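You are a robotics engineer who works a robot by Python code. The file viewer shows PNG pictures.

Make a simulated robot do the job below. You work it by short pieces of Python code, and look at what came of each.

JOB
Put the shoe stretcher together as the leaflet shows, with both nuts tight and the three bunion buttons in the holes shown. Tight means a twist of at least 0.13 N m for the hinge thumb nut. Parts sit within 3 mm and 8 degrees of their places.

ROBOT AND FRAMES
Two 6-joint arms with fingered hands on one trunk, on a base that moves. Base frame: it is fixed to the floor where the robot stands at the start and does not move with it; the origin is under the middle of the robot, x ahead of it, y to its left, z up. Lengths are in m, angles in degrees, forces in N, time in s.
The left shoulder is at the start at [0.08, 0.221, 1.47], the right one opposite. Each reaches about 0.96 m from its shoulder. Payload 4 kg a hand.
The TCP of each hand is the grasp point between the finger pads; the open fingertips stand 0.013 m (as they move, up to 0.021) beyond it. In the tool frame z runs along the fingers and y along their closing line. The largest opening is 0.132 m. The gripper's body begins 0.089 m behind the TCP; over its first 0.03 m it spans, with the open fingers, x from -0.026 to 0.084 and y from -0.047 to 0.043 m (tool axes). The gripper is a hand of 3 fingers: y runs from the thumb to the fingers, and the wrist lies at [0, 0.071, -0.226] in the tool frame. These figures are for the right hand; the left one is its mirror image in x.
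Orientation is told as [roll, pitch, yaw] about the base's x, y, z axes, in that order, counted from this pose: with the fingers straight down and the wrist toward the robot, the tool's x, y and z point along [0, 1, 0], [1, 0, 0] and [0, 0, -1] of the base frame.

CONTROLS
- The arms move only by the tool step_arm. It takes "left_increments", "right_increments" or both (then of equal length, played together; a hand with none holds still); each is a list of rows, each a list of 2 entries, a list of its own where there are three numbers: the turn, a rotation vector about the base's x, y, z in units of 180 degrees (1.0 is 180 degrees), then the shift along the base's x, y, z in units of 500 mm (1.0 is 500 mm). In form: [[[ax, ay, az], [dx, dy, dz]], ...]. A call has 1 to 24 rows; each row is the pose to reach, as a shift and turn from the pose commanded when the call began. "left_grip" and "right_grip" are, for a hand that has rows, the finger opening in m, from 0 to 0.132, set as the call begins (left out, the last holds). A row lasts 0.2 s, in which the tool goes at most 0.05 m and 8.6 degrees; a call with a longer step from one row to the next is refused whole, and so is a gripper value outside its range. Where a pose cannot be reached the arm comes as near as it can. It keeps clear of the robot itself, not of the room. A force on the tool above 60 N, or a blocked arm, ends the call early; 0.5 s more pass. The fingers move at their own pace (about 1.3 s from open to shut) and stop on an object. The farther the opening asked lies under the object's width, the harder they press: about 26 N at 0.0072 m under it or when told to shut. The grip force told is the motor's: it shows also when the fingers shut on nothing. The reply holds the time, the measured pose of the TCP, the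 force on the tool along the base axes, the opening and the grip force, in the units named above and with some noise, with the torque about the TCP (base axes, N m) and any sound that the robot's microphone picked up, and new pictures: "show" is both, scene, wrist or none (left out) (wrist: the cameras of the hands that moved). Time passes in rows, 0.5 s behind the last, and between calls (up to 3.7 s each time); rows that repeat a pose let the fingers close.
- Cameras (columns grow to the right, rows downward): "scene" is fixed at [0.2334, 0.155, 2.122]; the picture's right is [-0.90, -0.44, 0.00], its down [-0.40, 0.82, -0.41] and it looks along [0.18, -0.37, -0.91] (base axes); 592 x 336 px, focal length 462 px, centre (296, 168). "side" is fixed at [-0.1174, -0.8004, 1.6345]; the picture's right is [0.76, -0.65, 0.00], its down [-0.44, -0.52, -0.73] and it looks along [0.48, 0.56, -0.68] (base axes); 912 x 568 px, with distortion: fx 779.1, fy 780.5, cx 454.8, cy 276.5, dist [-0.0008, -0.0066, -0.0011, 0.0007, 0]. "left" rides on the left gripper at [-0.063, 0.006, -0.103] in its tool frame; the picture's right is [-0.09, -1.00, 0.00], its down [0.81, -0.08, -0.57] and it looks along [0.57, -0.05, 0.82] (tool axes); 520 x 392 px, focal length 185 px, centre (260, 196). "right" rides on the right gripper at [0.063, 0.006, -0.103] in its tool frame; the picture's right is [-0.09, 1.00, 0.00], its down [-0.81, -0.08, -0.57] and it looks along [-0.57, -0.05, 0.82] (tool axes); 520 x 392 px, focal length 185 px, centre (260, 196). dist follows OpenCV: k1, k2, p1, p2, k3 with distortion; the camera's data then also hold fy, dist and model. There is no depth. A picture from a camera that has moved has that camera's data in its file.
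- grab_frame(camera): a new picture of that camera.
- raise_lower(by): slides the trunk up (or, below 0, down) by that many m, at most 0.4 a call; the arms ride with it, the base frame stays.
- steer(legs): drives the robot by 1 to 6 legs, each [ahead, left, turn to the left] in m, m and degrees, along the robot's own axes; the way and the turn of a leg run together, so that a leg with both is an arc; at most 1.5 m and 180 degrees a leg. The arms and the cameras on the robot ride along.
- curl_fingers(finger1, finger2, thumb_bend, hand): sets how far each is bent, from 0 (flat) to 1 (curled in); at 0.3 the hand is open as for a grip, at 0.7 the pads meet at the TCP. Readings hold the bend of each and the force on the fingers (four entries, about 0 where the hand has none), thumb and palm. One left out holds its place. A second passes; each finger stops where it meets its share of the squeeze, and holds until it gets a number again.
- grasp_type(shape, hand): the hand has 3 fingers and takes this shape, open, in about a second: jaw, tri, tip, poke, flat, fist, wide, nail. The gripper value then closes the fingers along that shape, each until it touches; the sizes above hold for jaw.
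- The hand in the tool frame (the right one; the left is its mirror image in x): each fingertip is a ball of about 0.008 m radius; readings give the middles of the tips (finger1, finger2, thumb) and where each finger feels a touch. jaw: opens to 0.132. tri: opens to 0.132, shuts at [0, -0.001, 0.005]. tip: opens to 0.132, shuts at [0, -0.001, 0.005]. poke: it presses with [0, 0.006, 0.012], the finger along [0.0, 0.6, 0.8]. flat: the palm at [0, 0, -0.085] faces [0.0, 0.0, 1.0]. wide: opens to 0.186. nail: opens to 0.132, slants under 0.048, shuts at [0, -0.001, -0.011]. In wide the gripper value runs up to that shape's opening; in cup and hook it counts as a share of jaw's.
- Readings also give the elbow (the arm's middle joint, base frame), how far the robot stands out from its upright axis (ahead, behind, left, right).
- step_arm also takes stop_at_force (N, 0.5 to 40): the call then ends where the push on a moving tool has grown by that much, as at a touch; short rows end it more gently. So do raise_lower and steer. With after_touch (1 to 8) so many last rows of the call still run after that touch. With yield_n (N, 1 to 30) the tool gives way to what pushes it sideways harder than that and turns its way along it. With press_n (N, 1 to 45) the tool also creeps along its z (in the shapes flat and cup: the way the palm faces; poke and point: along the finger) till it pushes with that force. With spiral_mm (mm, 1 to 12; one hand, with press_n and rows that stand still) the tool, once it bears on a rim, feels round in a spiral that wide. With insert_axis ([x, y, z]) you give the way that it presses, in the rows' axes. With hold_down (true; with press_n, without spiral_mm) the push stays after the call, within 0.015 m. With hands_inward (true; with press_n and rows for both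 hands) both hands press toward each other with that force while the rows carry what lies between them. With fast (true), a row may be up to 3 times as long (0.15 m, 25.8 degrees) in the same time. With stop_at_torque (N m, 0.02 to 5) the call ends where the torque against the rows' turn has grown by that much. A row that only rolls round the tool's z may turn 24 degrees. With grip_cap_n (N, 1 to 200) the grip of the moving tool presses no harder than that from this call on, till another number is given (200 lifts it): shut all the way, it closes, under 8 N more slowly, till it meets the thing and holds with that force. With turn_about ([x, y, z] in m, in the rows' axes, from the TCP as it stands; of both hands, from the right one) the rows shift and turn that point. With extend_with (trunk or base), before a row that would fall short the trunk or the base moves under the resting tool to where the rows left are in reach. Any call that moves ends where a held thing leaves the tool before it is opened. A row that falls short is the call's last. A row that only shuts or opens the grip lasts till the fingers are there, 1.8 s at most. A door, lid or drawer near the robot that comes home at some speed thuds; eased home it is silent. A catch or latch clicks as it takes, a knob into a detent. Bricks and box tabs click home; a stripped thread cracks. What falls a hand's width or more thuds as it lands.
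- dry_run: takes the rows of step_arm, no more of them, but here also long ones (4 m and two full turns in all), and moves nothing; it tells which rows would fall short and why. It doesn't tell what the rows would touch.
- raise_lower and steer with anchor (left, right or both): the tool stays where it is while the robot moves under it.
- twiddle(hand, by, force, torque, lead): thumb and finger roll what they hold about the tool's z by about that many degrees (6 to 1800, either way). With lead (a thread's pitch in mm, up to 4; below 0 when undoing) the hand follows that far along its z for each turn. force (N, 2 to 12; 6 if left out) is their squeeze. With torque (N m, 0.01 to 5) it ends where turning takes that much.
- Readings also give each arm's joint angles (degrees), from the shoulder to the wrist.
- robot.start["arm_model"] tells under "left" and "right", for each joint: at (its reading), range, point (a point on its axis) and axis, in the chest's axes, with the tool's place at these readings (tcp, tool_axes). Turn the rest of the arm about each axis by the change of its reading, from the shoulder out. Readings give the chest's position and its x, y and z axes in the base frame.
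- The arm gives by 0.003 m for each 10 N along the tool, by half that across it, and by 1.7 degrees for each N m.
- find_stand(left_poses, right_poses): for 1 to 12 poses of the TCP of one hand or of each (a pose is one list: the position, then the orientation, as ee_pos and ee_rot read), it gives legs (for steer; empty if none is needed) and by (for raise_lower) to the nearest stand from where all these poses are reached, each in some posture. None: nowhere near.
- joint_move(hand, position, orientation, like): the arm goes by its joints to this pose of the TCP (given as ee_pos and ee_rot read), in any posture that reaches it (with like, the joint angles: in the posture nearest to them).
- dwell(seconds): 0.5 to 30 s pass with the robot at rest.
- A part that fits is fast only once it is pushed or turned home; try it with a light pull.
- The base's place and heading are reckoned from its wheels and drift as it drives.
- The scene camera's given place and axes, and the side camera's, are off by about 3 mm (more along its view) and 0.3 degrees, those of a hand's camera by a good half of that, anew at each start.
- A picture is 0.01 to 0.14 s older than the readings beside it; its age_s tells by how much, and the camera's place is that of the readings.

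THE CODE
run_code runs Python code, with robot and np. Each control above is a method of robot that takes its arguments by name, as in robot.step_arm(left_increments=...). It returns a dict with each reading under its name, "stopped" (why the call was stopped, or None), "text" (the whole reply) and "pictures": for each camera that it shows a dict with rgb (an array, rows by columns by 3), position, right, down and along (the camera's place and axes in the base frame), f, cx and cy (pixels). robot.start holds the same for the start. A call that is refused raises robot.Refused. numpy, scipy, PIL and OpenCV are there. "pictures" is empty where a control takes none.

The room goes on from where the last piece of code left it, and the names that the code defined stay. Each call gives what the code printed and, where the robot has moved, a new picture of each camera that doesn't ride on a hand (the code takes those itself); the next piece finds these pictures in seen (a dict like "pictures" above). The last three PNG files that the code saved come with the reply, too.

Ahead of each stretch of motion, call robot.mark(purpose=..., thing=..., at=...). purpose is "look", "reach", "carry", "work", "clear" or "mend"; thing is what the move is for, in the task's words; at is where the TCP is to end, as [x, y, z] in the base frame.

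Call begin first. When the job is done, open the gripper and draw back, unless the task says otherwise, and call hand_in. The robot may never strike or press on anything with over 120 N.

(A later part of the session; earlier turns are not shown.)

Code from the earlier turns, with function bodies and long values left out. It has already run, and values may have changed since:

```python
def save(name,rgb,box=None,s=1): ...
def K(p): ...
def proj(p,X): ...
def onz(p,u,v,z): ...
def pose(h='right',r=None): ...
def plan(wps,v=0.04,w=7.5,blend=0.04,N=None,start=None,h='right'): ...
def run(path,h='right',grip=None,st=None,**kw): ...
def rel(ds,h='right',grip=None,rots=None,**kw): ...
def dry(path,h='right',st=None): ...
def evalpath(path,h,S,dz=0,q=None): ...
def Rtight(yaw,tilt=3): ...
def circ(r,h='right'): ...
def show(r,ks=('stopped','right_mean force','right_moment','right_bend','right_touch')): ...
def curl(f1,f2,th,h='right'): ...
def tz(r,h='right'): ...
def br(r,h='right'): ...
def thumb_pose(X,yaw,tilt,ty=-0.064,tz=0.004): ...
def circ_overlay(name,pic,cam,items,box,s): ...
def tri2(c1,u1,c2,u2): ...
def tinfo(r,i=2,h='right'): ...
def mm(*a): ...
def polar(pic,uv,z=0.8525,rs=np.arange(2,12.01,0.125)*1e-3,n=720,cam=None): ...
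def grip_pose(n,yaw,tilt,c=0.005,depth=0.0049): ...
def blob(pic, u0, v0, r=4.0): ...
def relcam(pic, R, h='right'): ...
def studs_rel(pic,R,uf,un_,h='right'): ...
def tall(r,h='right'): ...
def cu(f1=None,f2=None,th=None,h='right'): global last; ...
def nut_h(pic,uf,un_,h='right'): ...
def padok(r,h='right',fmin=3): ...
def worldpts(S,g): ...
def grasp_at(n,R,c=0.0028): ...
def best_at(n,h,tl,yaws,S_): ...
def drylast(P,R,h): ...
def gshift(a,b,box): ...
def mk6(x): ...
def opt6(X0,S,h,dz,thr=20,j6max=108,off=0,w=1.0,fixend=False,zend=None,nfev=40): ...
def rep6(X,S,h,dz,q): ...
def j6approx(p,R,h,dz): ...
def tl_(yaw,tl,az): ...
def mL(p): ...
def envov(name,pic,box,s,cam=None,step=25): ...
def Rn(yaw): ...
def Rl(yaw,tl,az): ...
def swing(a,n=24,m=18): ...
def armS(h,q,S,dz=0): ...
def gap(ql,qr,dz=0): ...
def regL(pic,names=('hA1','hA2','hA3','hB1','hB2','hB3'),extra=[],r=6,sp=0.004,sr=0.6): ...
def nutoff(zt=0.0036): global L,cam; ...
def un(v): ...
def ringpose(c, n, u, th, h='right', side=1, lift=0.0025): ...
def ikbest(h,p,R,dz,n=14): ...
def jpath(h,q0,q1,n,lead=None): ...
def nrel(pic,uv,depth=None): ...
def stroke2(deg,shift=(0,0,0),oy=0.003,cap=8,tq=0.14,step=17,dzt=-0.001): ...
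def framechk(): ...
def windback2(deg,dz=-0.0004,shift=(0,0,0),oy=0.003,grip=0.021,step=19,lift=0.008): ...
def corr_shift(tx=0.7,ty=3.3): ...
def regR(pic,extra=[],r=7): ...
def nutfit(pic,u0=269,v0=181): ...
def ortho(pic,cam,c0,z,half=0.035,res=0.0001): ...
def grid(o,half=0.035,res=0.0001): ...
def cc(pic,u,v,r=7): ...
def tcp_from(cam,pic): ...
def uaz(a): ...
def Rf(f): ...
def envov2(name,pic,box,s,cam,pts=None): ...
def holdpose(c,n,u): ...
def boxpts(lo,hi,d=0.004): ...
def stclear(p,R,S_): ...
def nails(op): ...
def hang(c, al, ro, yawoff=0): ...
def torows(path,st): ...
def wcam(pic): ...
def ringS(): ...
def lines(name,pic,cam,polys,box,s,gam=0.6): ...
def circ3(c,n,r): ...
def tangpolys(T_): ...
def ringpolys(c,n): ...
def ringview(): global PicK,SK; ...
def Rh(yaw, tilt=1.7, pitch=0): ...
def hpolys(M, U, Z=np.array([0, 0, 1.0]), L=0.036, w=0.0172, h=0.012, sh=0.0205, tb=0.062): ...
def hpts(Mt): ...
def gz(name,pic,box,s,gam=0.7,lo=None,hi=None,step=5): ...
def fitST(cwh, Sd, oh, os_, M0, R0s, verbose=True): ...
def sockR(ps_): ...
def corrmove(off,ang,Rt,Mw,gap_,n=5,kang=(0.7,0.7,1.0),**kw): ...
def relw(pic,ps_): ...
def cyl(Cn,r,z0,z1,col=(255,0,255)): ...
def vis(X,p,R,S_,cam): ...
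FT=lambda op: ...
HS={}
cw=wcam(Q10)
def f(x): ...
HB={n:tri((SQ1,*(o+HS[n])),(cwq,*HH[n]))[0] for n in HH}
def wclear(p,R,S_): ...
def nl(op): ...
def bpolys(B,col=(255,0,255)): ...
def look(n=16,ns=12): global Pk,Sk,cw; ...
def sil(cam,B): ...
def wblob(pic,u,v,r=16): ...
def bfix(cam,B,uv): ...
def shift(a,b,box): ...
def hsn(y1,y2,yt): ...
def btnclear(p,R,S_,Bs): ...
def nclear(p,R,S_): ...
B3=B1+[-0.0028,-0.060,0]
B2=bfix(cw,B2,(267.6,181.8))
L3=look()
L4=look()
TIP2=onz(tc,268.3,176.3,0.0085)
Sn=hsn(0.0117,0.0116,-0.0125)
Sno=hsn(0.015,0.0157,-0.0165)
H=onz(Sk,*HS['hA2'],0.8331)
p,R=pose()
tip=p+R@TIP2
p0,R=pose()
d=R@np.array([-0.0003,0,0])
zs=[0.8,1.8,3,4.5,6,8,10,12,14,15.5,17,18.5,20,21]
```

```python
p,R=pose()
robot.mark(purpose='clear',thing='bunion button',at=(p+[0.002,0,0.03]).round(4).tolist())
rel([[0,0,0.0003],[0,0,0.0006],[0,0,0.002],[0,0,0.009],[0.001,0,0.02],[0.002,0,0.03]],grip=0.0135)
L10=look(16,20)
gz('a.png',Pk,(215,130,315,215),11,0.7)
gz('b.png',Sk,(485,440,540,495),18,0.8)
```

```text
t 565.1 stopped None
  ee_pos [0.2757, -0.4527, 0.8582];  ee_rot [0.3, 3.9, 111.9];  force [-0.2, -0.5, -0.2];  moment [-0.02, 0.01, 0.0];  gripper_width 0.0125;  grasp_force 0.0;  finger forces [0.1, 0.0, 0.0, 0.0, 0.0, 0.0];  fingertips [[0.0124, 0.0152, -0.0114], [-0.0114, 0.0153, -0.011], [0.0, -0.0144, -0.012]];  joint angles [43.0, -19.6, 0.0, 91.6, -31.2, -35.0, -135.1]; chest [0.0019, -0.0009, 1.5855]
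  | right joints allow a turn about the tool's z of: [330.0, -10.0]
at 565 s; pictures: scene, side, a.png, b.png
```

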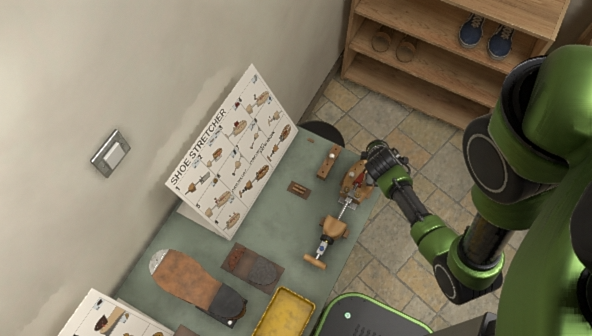

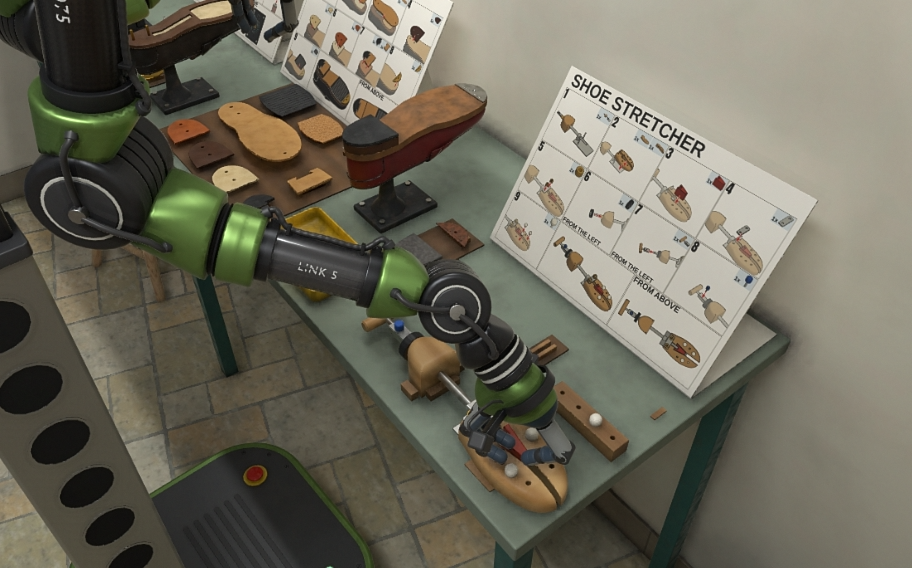

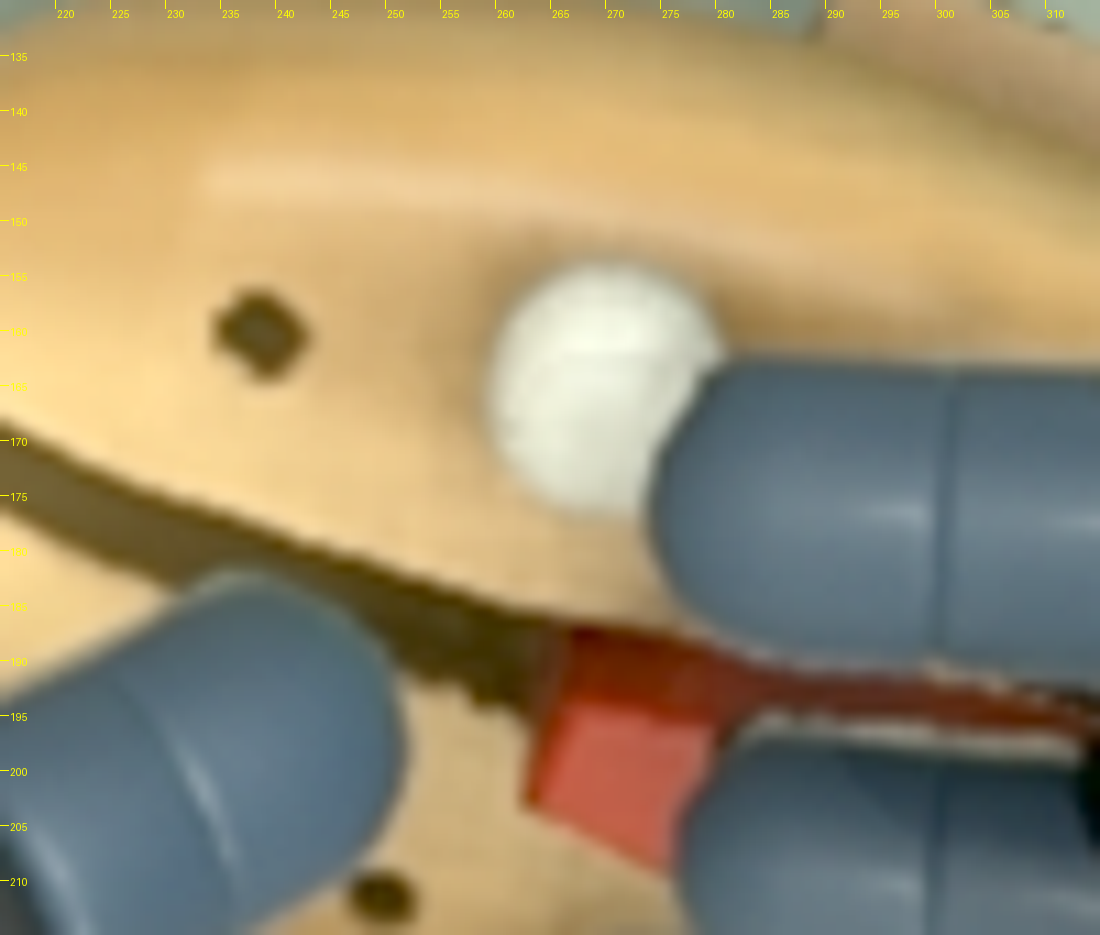

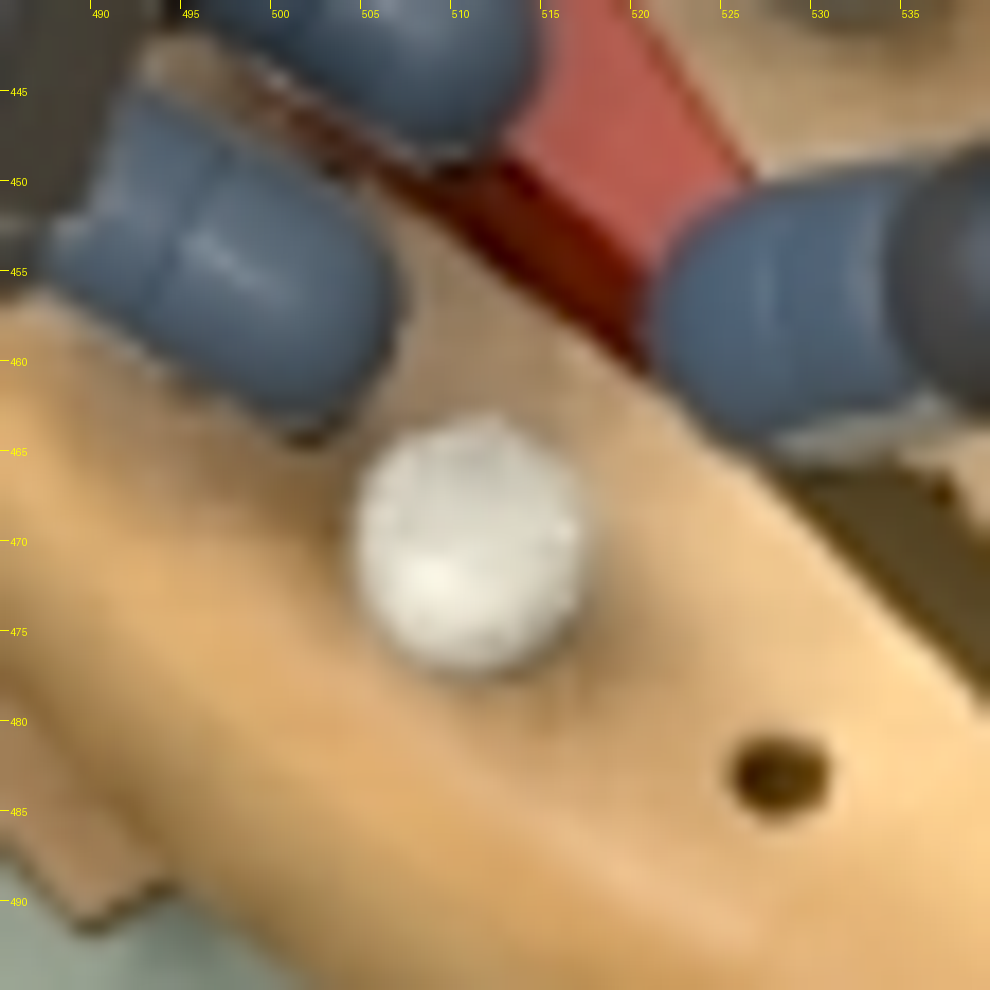

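```python
Rb=Rtight(36,-1.7)
pt=np.array([0.4062,-0.4656,0.833])
path=plan([(np.array([0.30,-0.456,0.861]),Rtight(98,-3.5)),(pt+[-0.008,0,0.021],Rtight(40,-1.7)),(pt+[0,0,0.006],Rb),(pt,Rb)],v=0.02,w=7.5,blend=0.015)
qs=evalpath(path,'right',Sno);cl=[(round(wclear(p,R,Sno)),round(nclear(p,R,Sno)),round(btnclear(p,R,Sno,[HB['hB1'],HB['hA2']])),round(btnclear(p,R,Sno,[B3]))) for p,R in path];print(cl);d=dry(path);print(d)
assert min(min(c_[:3]) for c_ in cl)>8 and min(c_[3] for c_ in cl)>2 and 'every' in d
robot.mark(purpose='reach',thing='bunion button',at=(pt-[0,0,0.011]).round(4).tolist())
run(path)
M1=look()
B3=B2+[-0.0014,-0.030,0]
lines('a.png',Pk,cw,bpolys(B3),(220,145,315,230),11,gam=0.8)
```

```text
n 13 margin [44, 50, 53, 55, 51, 45, 40, 36, 32, 28, 26, 27, 28]
 clear [257, 249, 235, 221, 205, 189, 174, 159, 144, 131, 115, 104, 101] arm 145
[(18, 27, 16, 99), (20, 31, 17, 99), (20, 30, 20, 88), (19, 32, 18, 76), (22, 31, 18, 64), (30, 36, 17, 53), (40, 44, 22, 42), (52, 54, 30, 33), (65, 67, 40, 26), (73, 79, 52, 22), (77, 89, 63, 17), (76, 93, 62, 9), (75, 91, 60, 5)]
every row is in reach
t 568.2 stopped None
  ee_pos [0.4053, -0.4661, 0.8325];  ee_rot [-0.1, 1.8, 36.1];  force [0.9, -0.4, 0.3];  moment [0.02, -0.01, -0.02];  gripper_width 0.0125;  grasp_force 0.1;  finger forces [0.0, 0.1, 0.1, 0.1, 0.1, 0.0];  fingertips [[0.0124, 0.0152, -0.0114], [-0.0114, 0.0153, -0.011], [0.0, -0.0144, -0.012]];  joint angles [27.1, 16.5, 0.0, 48.0, -36.7, -87.0, -53.7]; chest [0.0038, -0.0004, 1.5868]
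  | right joints allow a turn about the tool's z of: [240.0, -100.0]
at 568 s; pictures: scene, side, a.png
```

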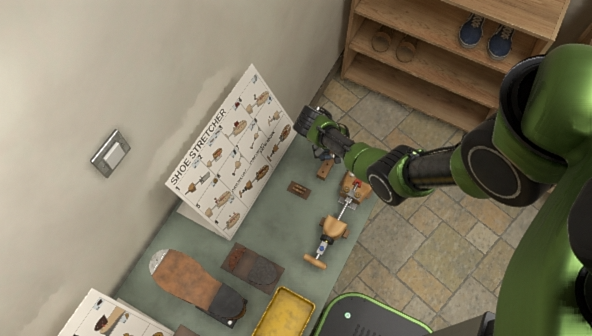

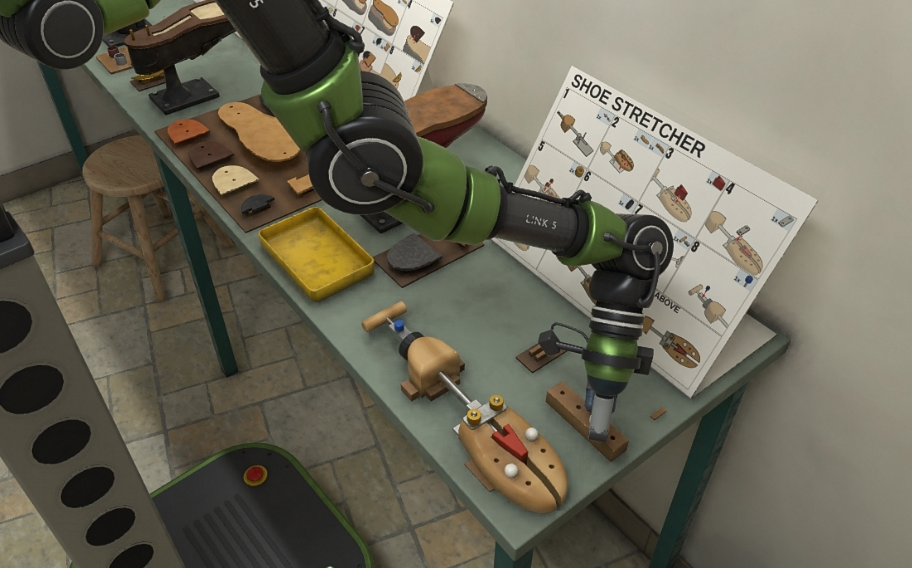

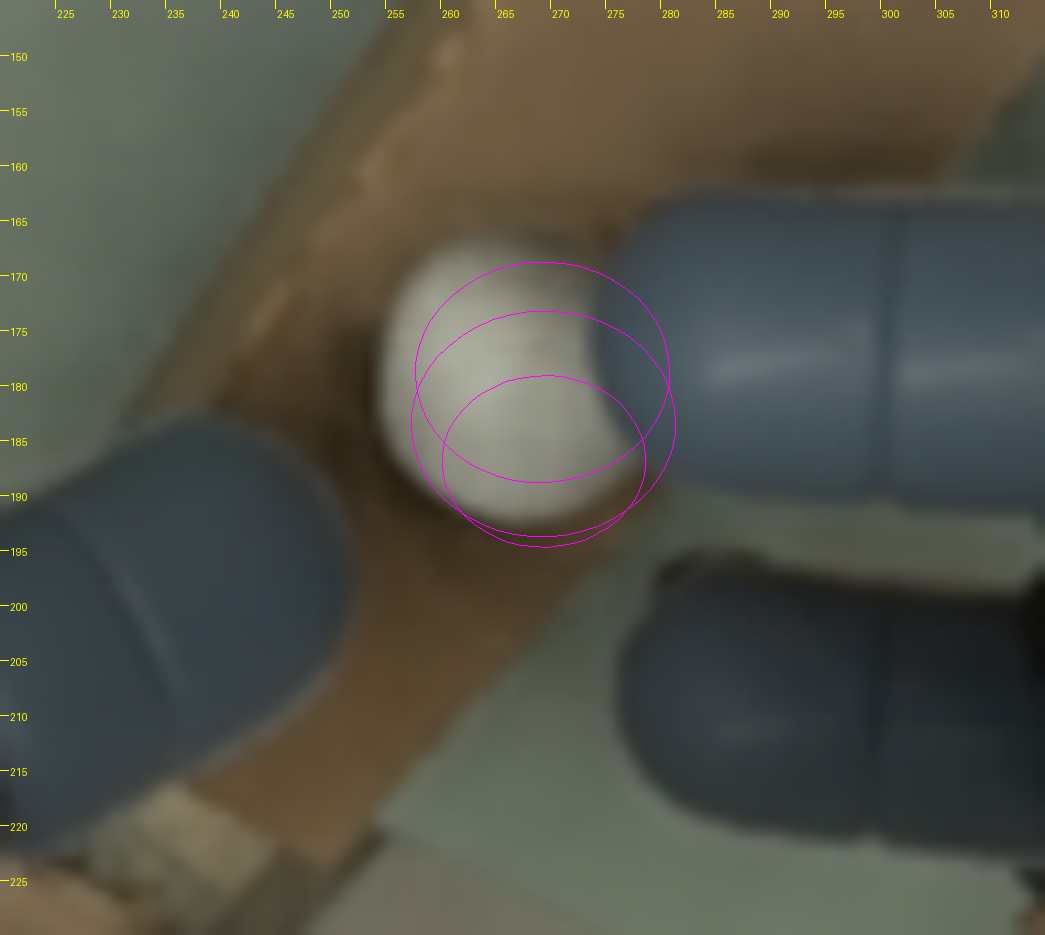

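```python
B3=bfix(cw,B3,(266.3,179.2));p,R=pose()
GT=np.array([-0.0036,0.0026,-0.011])
pt=B3+[0,0,0.0087]-R@GT;d=pt-p;print(B3,d*1e3,R.T@d*1e3)
dxy=np.r_[d[:2],0]
zs=[1.5,4,6.5,8.5,10,11,12,13,14,15]
rel([dxy*min(1,(i+1)/2)+[0,0,-z*1e-3] for i,z in enumerate(zs)],stop_at_force=2.5)
M2=look()
save('a.png',np.hstack([(255*(k[0]['rgb'][150:230,225:305]/255.)**0.7).astype(np.uint8) for k in(L3,M2)]),s=9)
```

```text
[ 0.4075 -0.4654  0.8225] [ -2.2979   1.8476 -12.2192] [ 2.8681 -0.3838 12.2323]
t 570.4 stopped stopped in row 8 (right hand): the force on the tool changed by as much as was asked; the commanded pose now lies on the row's line, as far along as the tool got
  ee_pos [0.4036, -0.4654, 0.8229];  ee_rot [-0.1, 1.9, 36.3];  force [-0.7, -0.1, 0.3];  moment [0.01, 0.0, -0.02];  gripper_width 0.0134;  grasp_force 0.1;  finger forces [0.0, 0.1, 0.0, 0.0, 0.1, 0.0];  fingertips [[0.0124, 0.0152, -0.0114], [-0.0114, 0.0153, -0.011], [-0.0001, -0.0159, -0.0122]];  joint angles [27.1, 17.2, 0.0, 44.9, -36.8, -85.1, -52.3]; chest [0.0042, -0.0006, 1.5868]
  | right joints allow a turn about the tool's z of: [240.0, -100.0]
  | stopped in row 8 (right hand): the force on the tool changed by as much as was asked; the commanded pose now lies on the row's line, as far along as the tool got
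at 570 s; pictures: scene, side, a.png
```

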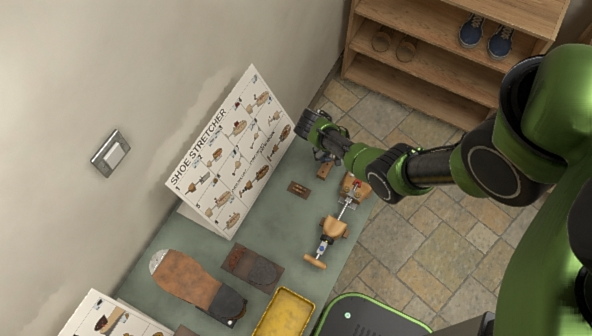

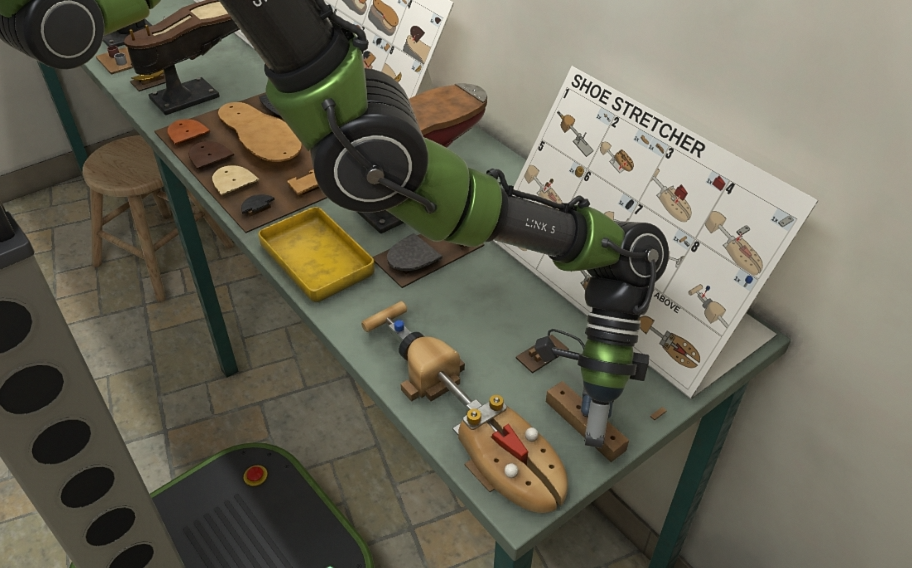

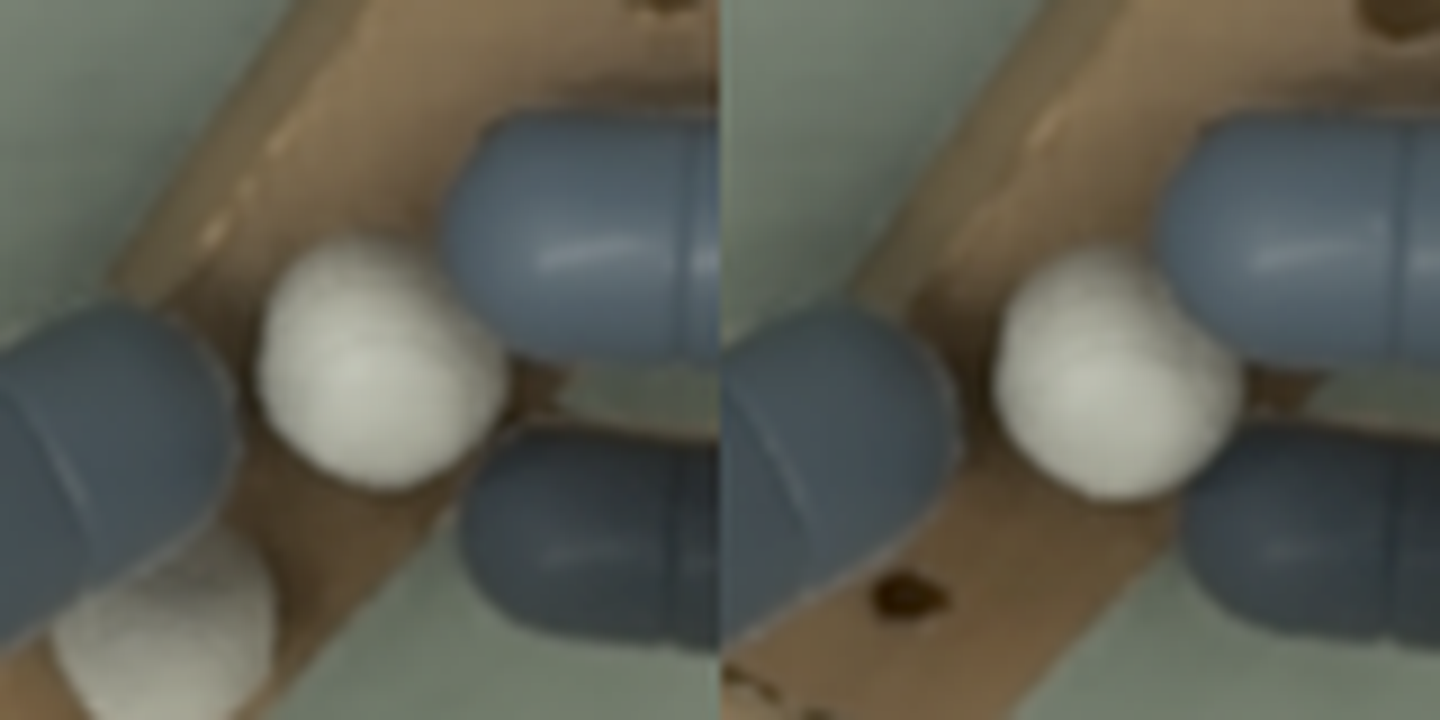

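```python
p,R=pose();d=R@np.array([-0.0002,0.0009,0]);d[2]=0
rel([d+[0,0,-0.0004],d+[0,0,-0.001],d+[0,0,-0.0012]])
M3=look()
save('a.png',np.hstack([(255*(k[0]['rgb'][150:230,225:305]/255.)**0.7).astype(np.uint8) for k in(L4,M3)]),s=9)
```

```text
t 571.2 stopped None
  ee_pos [0.4053, -0.4658, 0.8215];  ee_rot [-0.2, 1.9, 36.3];  force [-0.6, -0.7, 1.8];  moment [-0.01, 0.03, 0.0];  gripper_width 0.0135;  grasp_force 0.0;  finger forces [0.0, 0.0, 0.0, 0.0, 2.2, 0.0];  fingertips [[0.0124, 0.0152, -0.0114], [-0.0114, 0.0153, -0.011], [-0.0001, -0.0159, -0.0122]];  joint angles [27.0, 17.6, 0.0, 44.2, -36.9, -84.9, -52.0]; chest [0.0036, -0.0003, 1.5868]
  | right_touch: [-, -, [-0.0039, -0.0138, -0.0006]]
  | right joints allow a turn about the tool's z of: [90.0, -100.0]
at 571 s; pictures: scene, side, a.png
```

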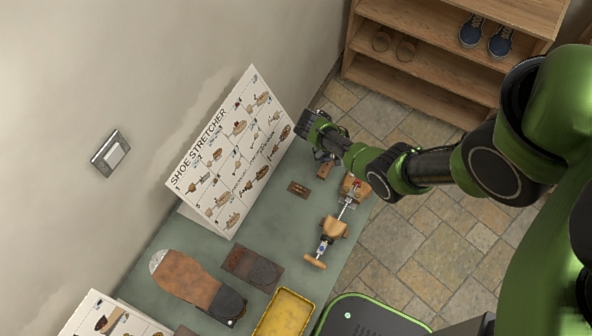

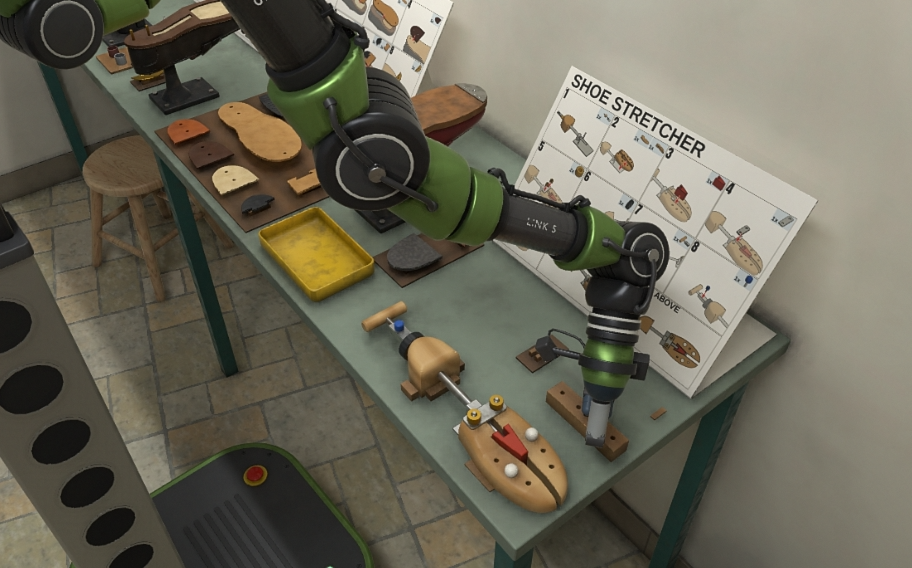

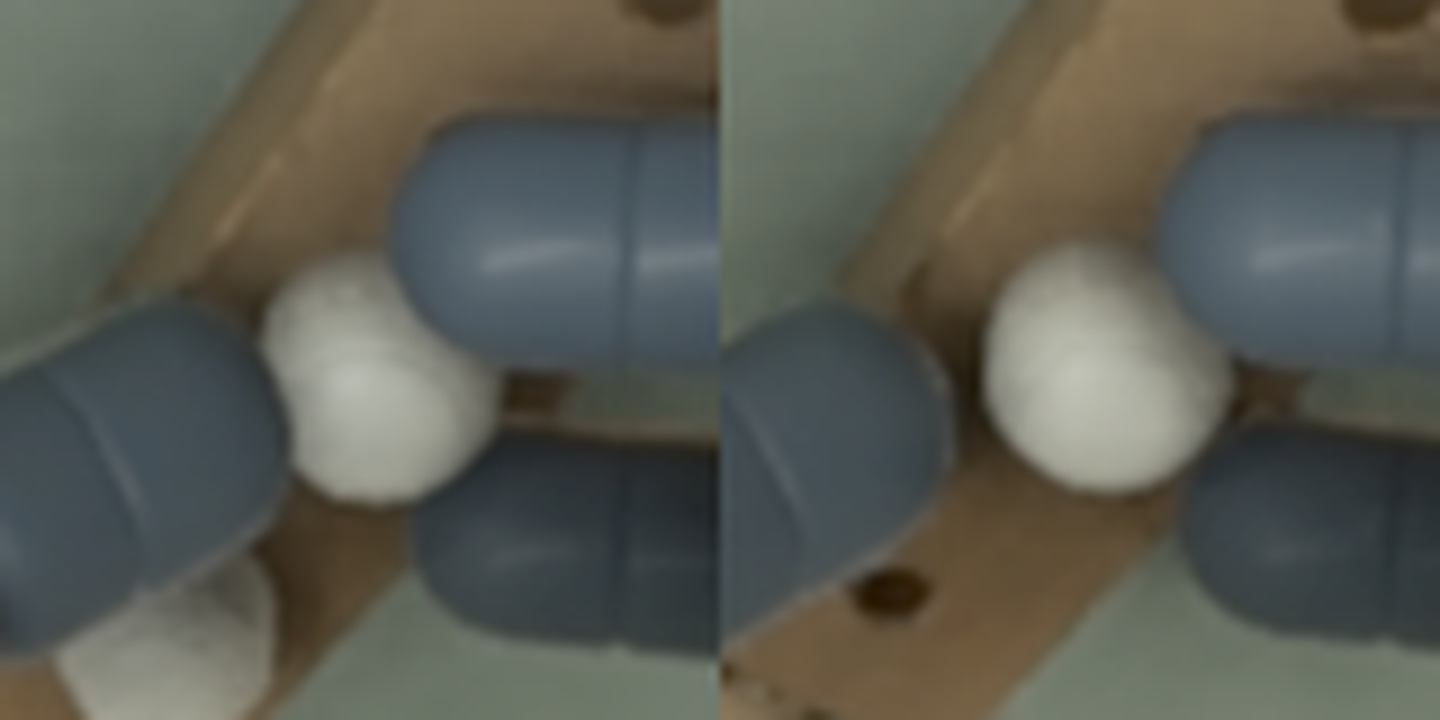

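```python
p,R=pose();d=R@np.array([0.0005,0,0]);d[2]=-0.0004
rel([d]*5,grip=0.0,grip_cap_n=5)
M4=look()
save('a.png',np.hstack([(255*(k[0]['rgb'][150:230,225:305]/255.)**0.7).astype(np.uint8) for k in(L4,M4)]),s=9)
```

```text
t 572.8 stopped None
  ee_pos [0.4054, -0.4644, 0.8216];  ee_rot [-0.2, 1.9, 36.3];  force [0.8, 0.6, 2.6];  moment [0.03, 0.06, -0.01];  gripper_width 0.0071;  grasp_force 5.4;  finger forces [2.5, 3.9, 0.1, 0.1, 5.1, 0.0];  fingertips [[0.0124, 0.0112, -0.0108], [-0.0118, 0.0121, -0.0118], [0.0002, -0.0119, -0.0135]];  joint angles [27.0, 17.7, 0.0, 44.1, -36.8, -84.8, -52.0]; chest [0.0038, -0.0002, 1.5868]
  | left_mean force: [-0.25, -0.08, 0.17]
  | right_mean force: [0.33, -0.34, 2.78]
  | right_touch: [[0.0078, 0.0062, -0.0054], [-0.0078, 0.0078, -0.0049], [-0.0002, -0.007, -0.0078]]
  | right joints allow a turn about the tool's z of: [240.0, -100.0]
at 573 s; pictures: scene, side, a.png
```

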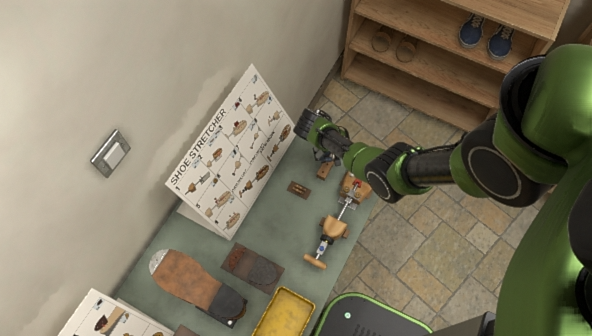

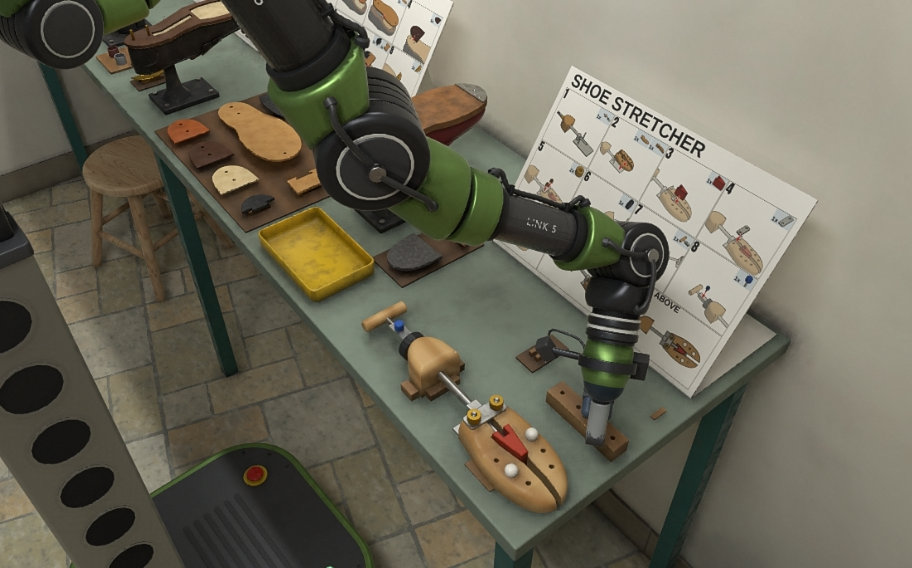

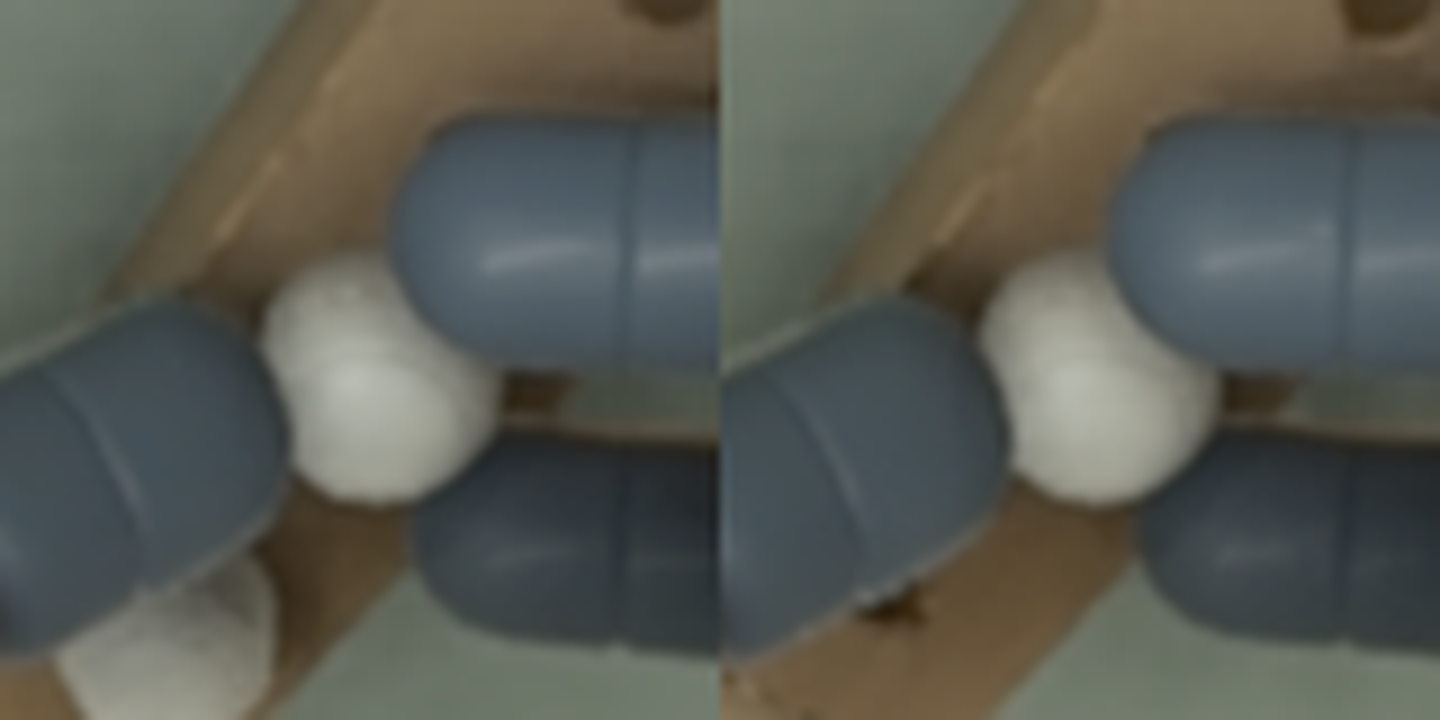

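```python
print(pose())
print(HB, HS, TIP2)
```

```text
(array([ 0.4054, -0.4644,  0.8216]), array([[-0.5921,  0.8055, -0.0247],
       [ 0.8059,  0.5917, -0.0224],
       [-0.0035, -0.0332, -0.9994]]))
{'hB1': array([ 0.3268, -0.4298,  0.8331]), 'hB2': array([ 0.3232, -0.4536,  0.8331]), 'hB3': array([ 0.3147, -0.4761,  0.8329]), 'hA1': array([ 0.2702, -0.4269,  0.8332]), 'hA2': array([ 0.2713, -0.451 ,  0.8331]), 'hA3': array([ 0.2775, -0.4741,  0.8329])} {'hB1': (531.5473107569721, 436.6339641434263), 'hB2': (543.1741631799163, 450.59675732217573), 'hB3': (551.550855513308, 466.6658745247148), 'hA1': (496.3869521912351, 460.45268924302786), 'hA2': (510.818143812709, 473.1760033444816), 'hA3': (528.2611386138614, 483.2801155115512)} [0.0003 0.0039 0.0085]
at 573 s; pictures: none, as the robot has not moved
```

```python
from PIL import Image
def crop(P,box=(225,150,305,230),s=6):
    a=P['rgb'][box[1]:box[3],box[0]:box[2]]
    return np.array(Image.fromarray(np.clip(a,0,255).astype(np.uint8)).resize((a.shape[1]*s,a.shape[0]*s),Image.BICUBIC))
M5=look()
p,R=pose()
robot.mark(purpose='carry',thing='bunion button',at=[0.312,-0.478,0.836])
rel([[0,0,z*1e-3] for z in (1.2,2.8,4.5,6)])
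M6=look()
Image.fromarray(np.hstack([crop(M5[0]),crop(M6[0])])).save('a.png')
print(pose())
```

```text
t 574.0 stopped None
  ee_pos [0.4041, -0.4647, 0.8263];  ee_rot [-0.1, 1.9, 36.3];  force [1.3, -0.1, 0.1];  moment [-0.03, 0.01, -0.04];  gripper_width 0.0067;  grasp_force 4.9;  finger forces [2.1, 2.9, 0.0, 0.0, 3.0, 0.0];  fingertips [[0.0124, 0.0112, -0.0108], [-0.0113, 0.0113, -0.0101], [-0.0003, -0.0116, -0.0118]];  joint angles [27.0, 16.7, 0.0, 46.6, -36.7, -86.0, -52.9]; chest [0.0041, -0.0004, 1.5868]
  | right_touch: [[0.0054, 0.0073, -0.0062], [-0.0079, 0.0071, -0.0053], [-0.0004, -0.0047, -0.0094]]
  | right joints allow a turn about the tool's z of: [240.0, -100.0]
(array([ 0.4041, -0.4647,  0.8263]), array([[-0.5921,  0.8055, -0.0257],
       [ 0.8059,  0.5917, -0.021 ],
       [-0.0017, -0.0332, -0.9994]]))
at 574 s; pictures: scene, side, a.png
```

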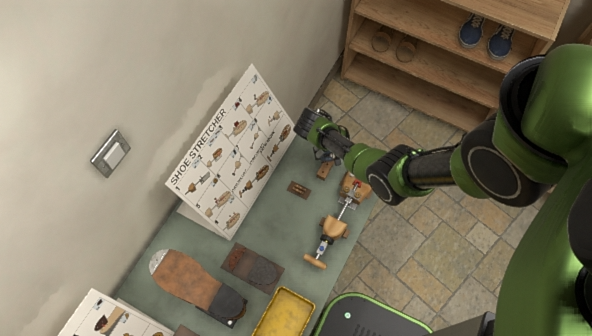

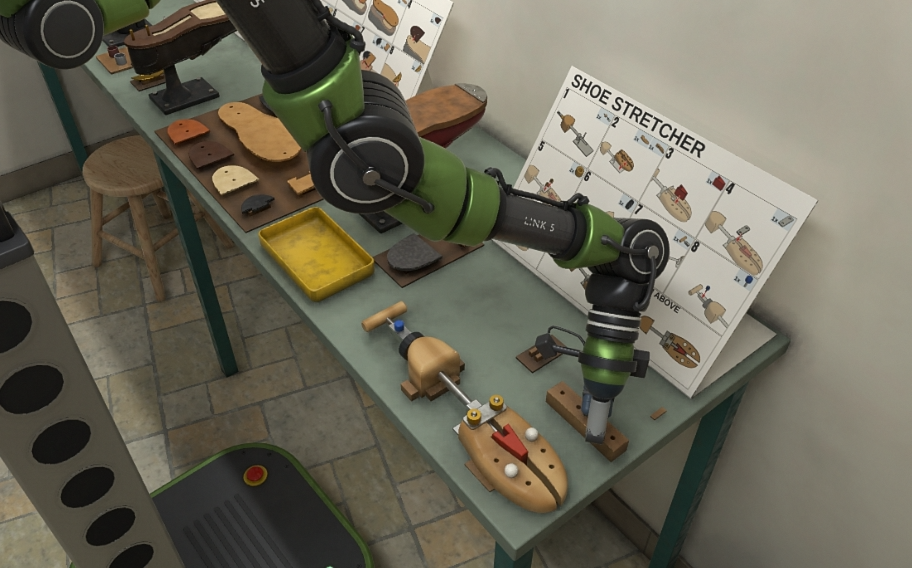

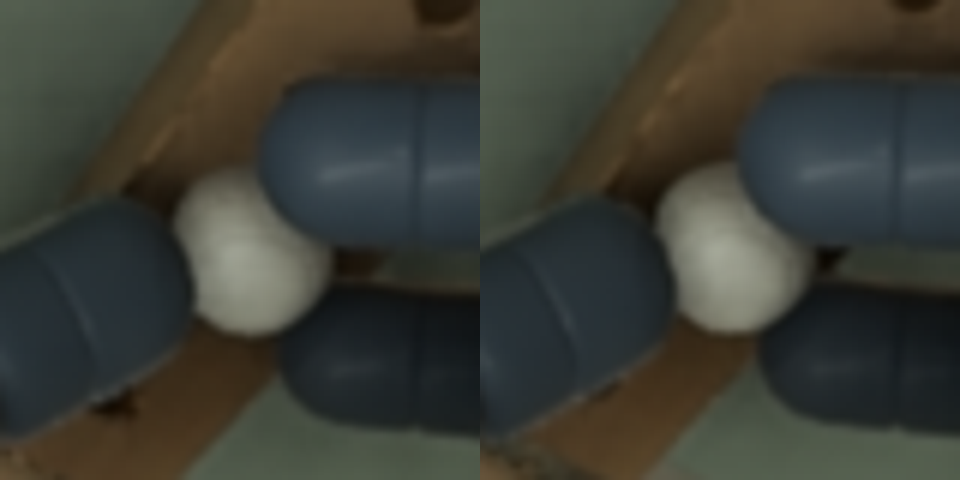

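```python
rel([[0,0,z*1e-3] for z in (2,5,9,13,17,20,21)])
M7=look()
Image.fromarray(np.hstack([crop(M6[0]),crop(M7[0])])).save('a.png')
gz('b.png',M7[1],(560,390,640,470),10)
print(pose())
```

```text
t 575.5 stopped None
  ee_pos [0.4044, -0.4643, 0.8468];  ee_rot [-0.1, 1.9, 36.3];  force [0.7, 0.5, 0.1];  moment [0.0, 0.01, -0.03];  gripper_width 0.0064;  grasp_force 4.7;  finger forces [1.7, 2.7, 0.0, 0.0, 3.0, 0.0];  fingertips [[0.0124, 0.0112, -0.0108], [-0.0123, 0.0112, -0.0109], [-0.0003, -0.0116, -0.0118]];  joint angles [27.0, 14.0, 0.0, 54.5, -36.6, -90.2, -56.1]; chest [0.0038, -0.0003, 1.5868]
  | right_touch: [[0.006, 0.0072, -0.0084], [-0.0069, 0.0067, -0.0088], [-0.0004, -0.0054, -0.0089]]
  | right joints allow a turn about the tool's z of: [240.0, -100.0]
(array([ 0.4044, -0.4643,  0.8468]), array([[-0.5921,  0.8055, -0.0257],
       [ 0.8059,  0.5917, -0.021 ],
       [-0.0017, -0.0332, -0.9994]]))
at 576 s; pictures: scene, side, a.png, b.png
```

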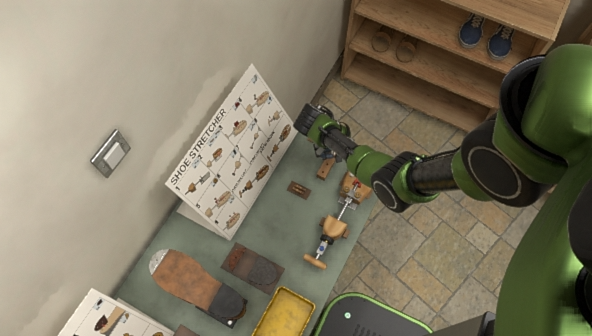

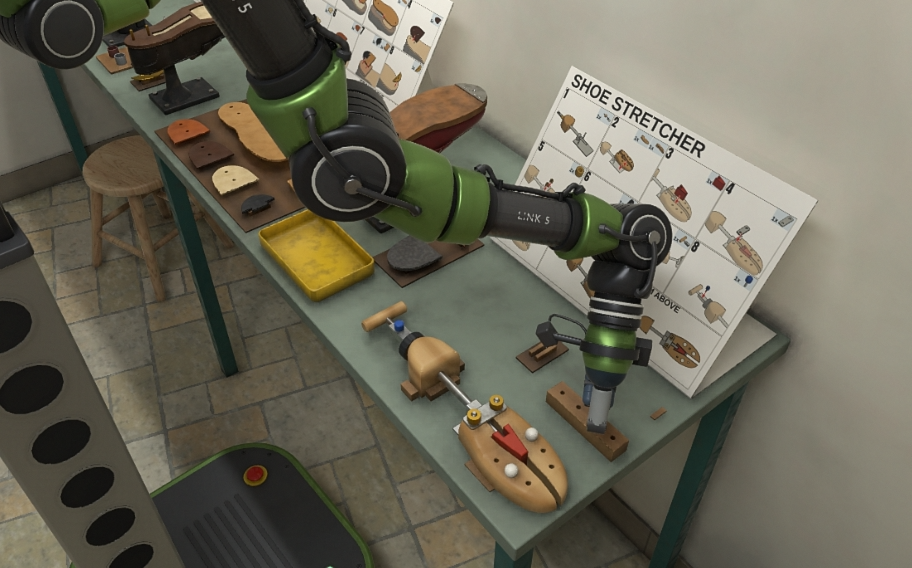

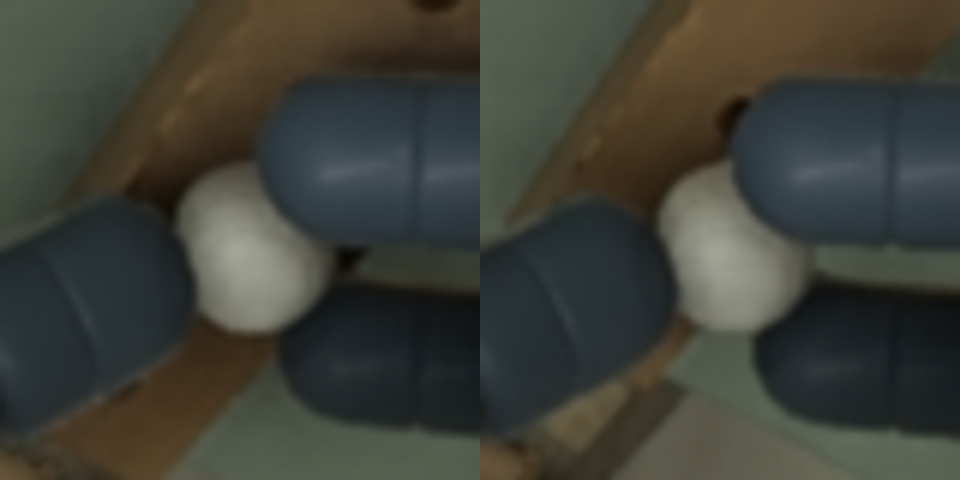

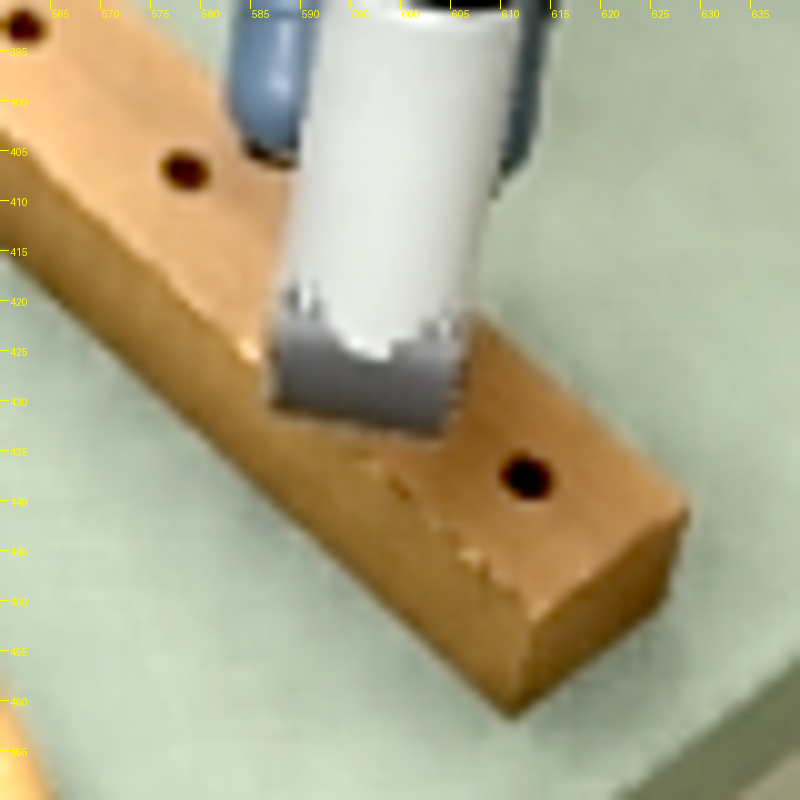

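```python
Bs=[HB['hB1'],HB['hA2']]
for yaw in (15,20,25,30,36):
    Rq=Rtight(yaw,-4)
    pe=HB['hB3']+[0,0,-0.0055]-Rq@TIP2+[0,0,0.0]
    pe2=HB['hB3']+[0,0,-0.0]-Rq@TIP2
    for pp in (pe+[0,0,-0.008],):
        print(yaw,pp.round(4),'w',round(wclear(pp,Rq,Sn),1),'n',round(nclear(pp,Rq,Sn),1),'b',round(btnclear(pp,Rq,Sn,Bs),1),'| open', round(wclear(pp,Rq,Sno),1),round(btnclear(pp,Rq,Sno,Bs),1))
Rq=Rtight(28,-4)
tgt=HB['hB3']+[0,0,0.011]-Rq@TIP2
p,R=pose()
print(tgt)
path=plan([(np.array([p[0]-0.012,p[1]-0.001,0.859]),R),(np.array([tgt[0]+0.008,tgt[1],0.859]),Rq),(tgt,Rq)],v=0.022,w=4,blend=0.012)
print(len(path))
for a,b in path: print(a.round(4), round(wclear(a,b,Sn)),round(btnclear(a,b,Sn,Bs)), ((a+b@TIP2)[2]).round(4))
evalpath(path,'right',Sn); print(dry(path))
# compare head silhouette with the previous button
g=M7[0]['rgb'].astype(float)
print(g[170:210:3,250:285:3,1].round(0))
```

```text
15 [ 0.3116 -0.4772  0.8282] w 15.6 n 62.9 b 12.4 | open 17.5 12.6
20 [ 0.3117 -0.4775  0.8282] w 14.4 n 59.6 b 10.2 | open 16.0 10.2
25 [ 0.3118 -0.4777  0.8282] w 13.2 n 56.3 b 7.6 | open 14.6 7.7
30 [ 0.312  -0.478   0.8282] w 12.2 n 53.1 b 5.0 | open 13.2 4.8
36 [ 0.3122 -0.4783  0.8282] w 11.0 n 49.3 b 1.4 | open 11.5 1.4
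[ 0.3119 -0.4779  0.8527]
7
[ 0.3981 -0.4648  0.8532] 76 62 0.8446
[ 0.3816 -0.4672  0.859 ] 68 51 0.8503
[ 0.3638 -0.4703  0.859 ] 57 39 0.8503
[ 0.346  -0.4734  0.859 ] 45 31 0.8503
[ 0.3282 -0.4764  0.8589] 32 28 0.8502
[ 0.3167 -0.4779  0.8563] 24 24 0.8476
[ 0.3119 -0.4779  0.8527] 20 21 0.8439
n 7 margin [24, 22, 21, 20, 20, 20, 21]
 clear [120, 137, 152, 167, 181, 189, 192] arm 162
every row is in reach
[[ 59.  57.  59.  56.  54.  25.  48.  56.  60.  62.  62.  61.]
 [ 54.  53.  51.  46.  45.  33.  54.  60.  65.  70.  70.  67.]
 [ 47.  46.  42.  38.  34.  48.  52.  62.  69.  78.  79.  79.]
 [ 43.  38.  35.  73.  97.  95.  48.  60.  70.  88.  93.  86.]
 [ 37.  34.  74. 114. 117. 107.  67.  56.  65.  70.  71.  71.]
 [ 43.  30. 100. 127. 136. 131. 117.  50.  59.  62.  63.  62.]
 [ 37.  32.  99. 135. 151. 145. 125. 113.  66.  53.  56.  55.]
 [ 39.  34.  79. 136. 158. 162. 146. 126. 108.  81.  69.  81.]
 [ 43.  38.  44. 127. 151. 158. 149. 138. 118.  93.  70.  86.]
 [ 46.  41.  34. 110. 135. 152. 149. 140. 123.  92.  32.  26.]
 [ 47.  41.  36.  98. 123. 140. 142. 133. 109.  53.  20.  22.]
 [ 47.  42.  39.  55. 110. 128. 133. 115.  53.  26.  29.  31.]
 [ 47.  42.  57.  60.  84.  87.  88.  32.  30.  34.  37.  36.]
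 [ 48.  66.  71.  92.  88.  90.  92.  34.  35.  44.  47.  44.]]
at 576 s; pictures: scene, side
```

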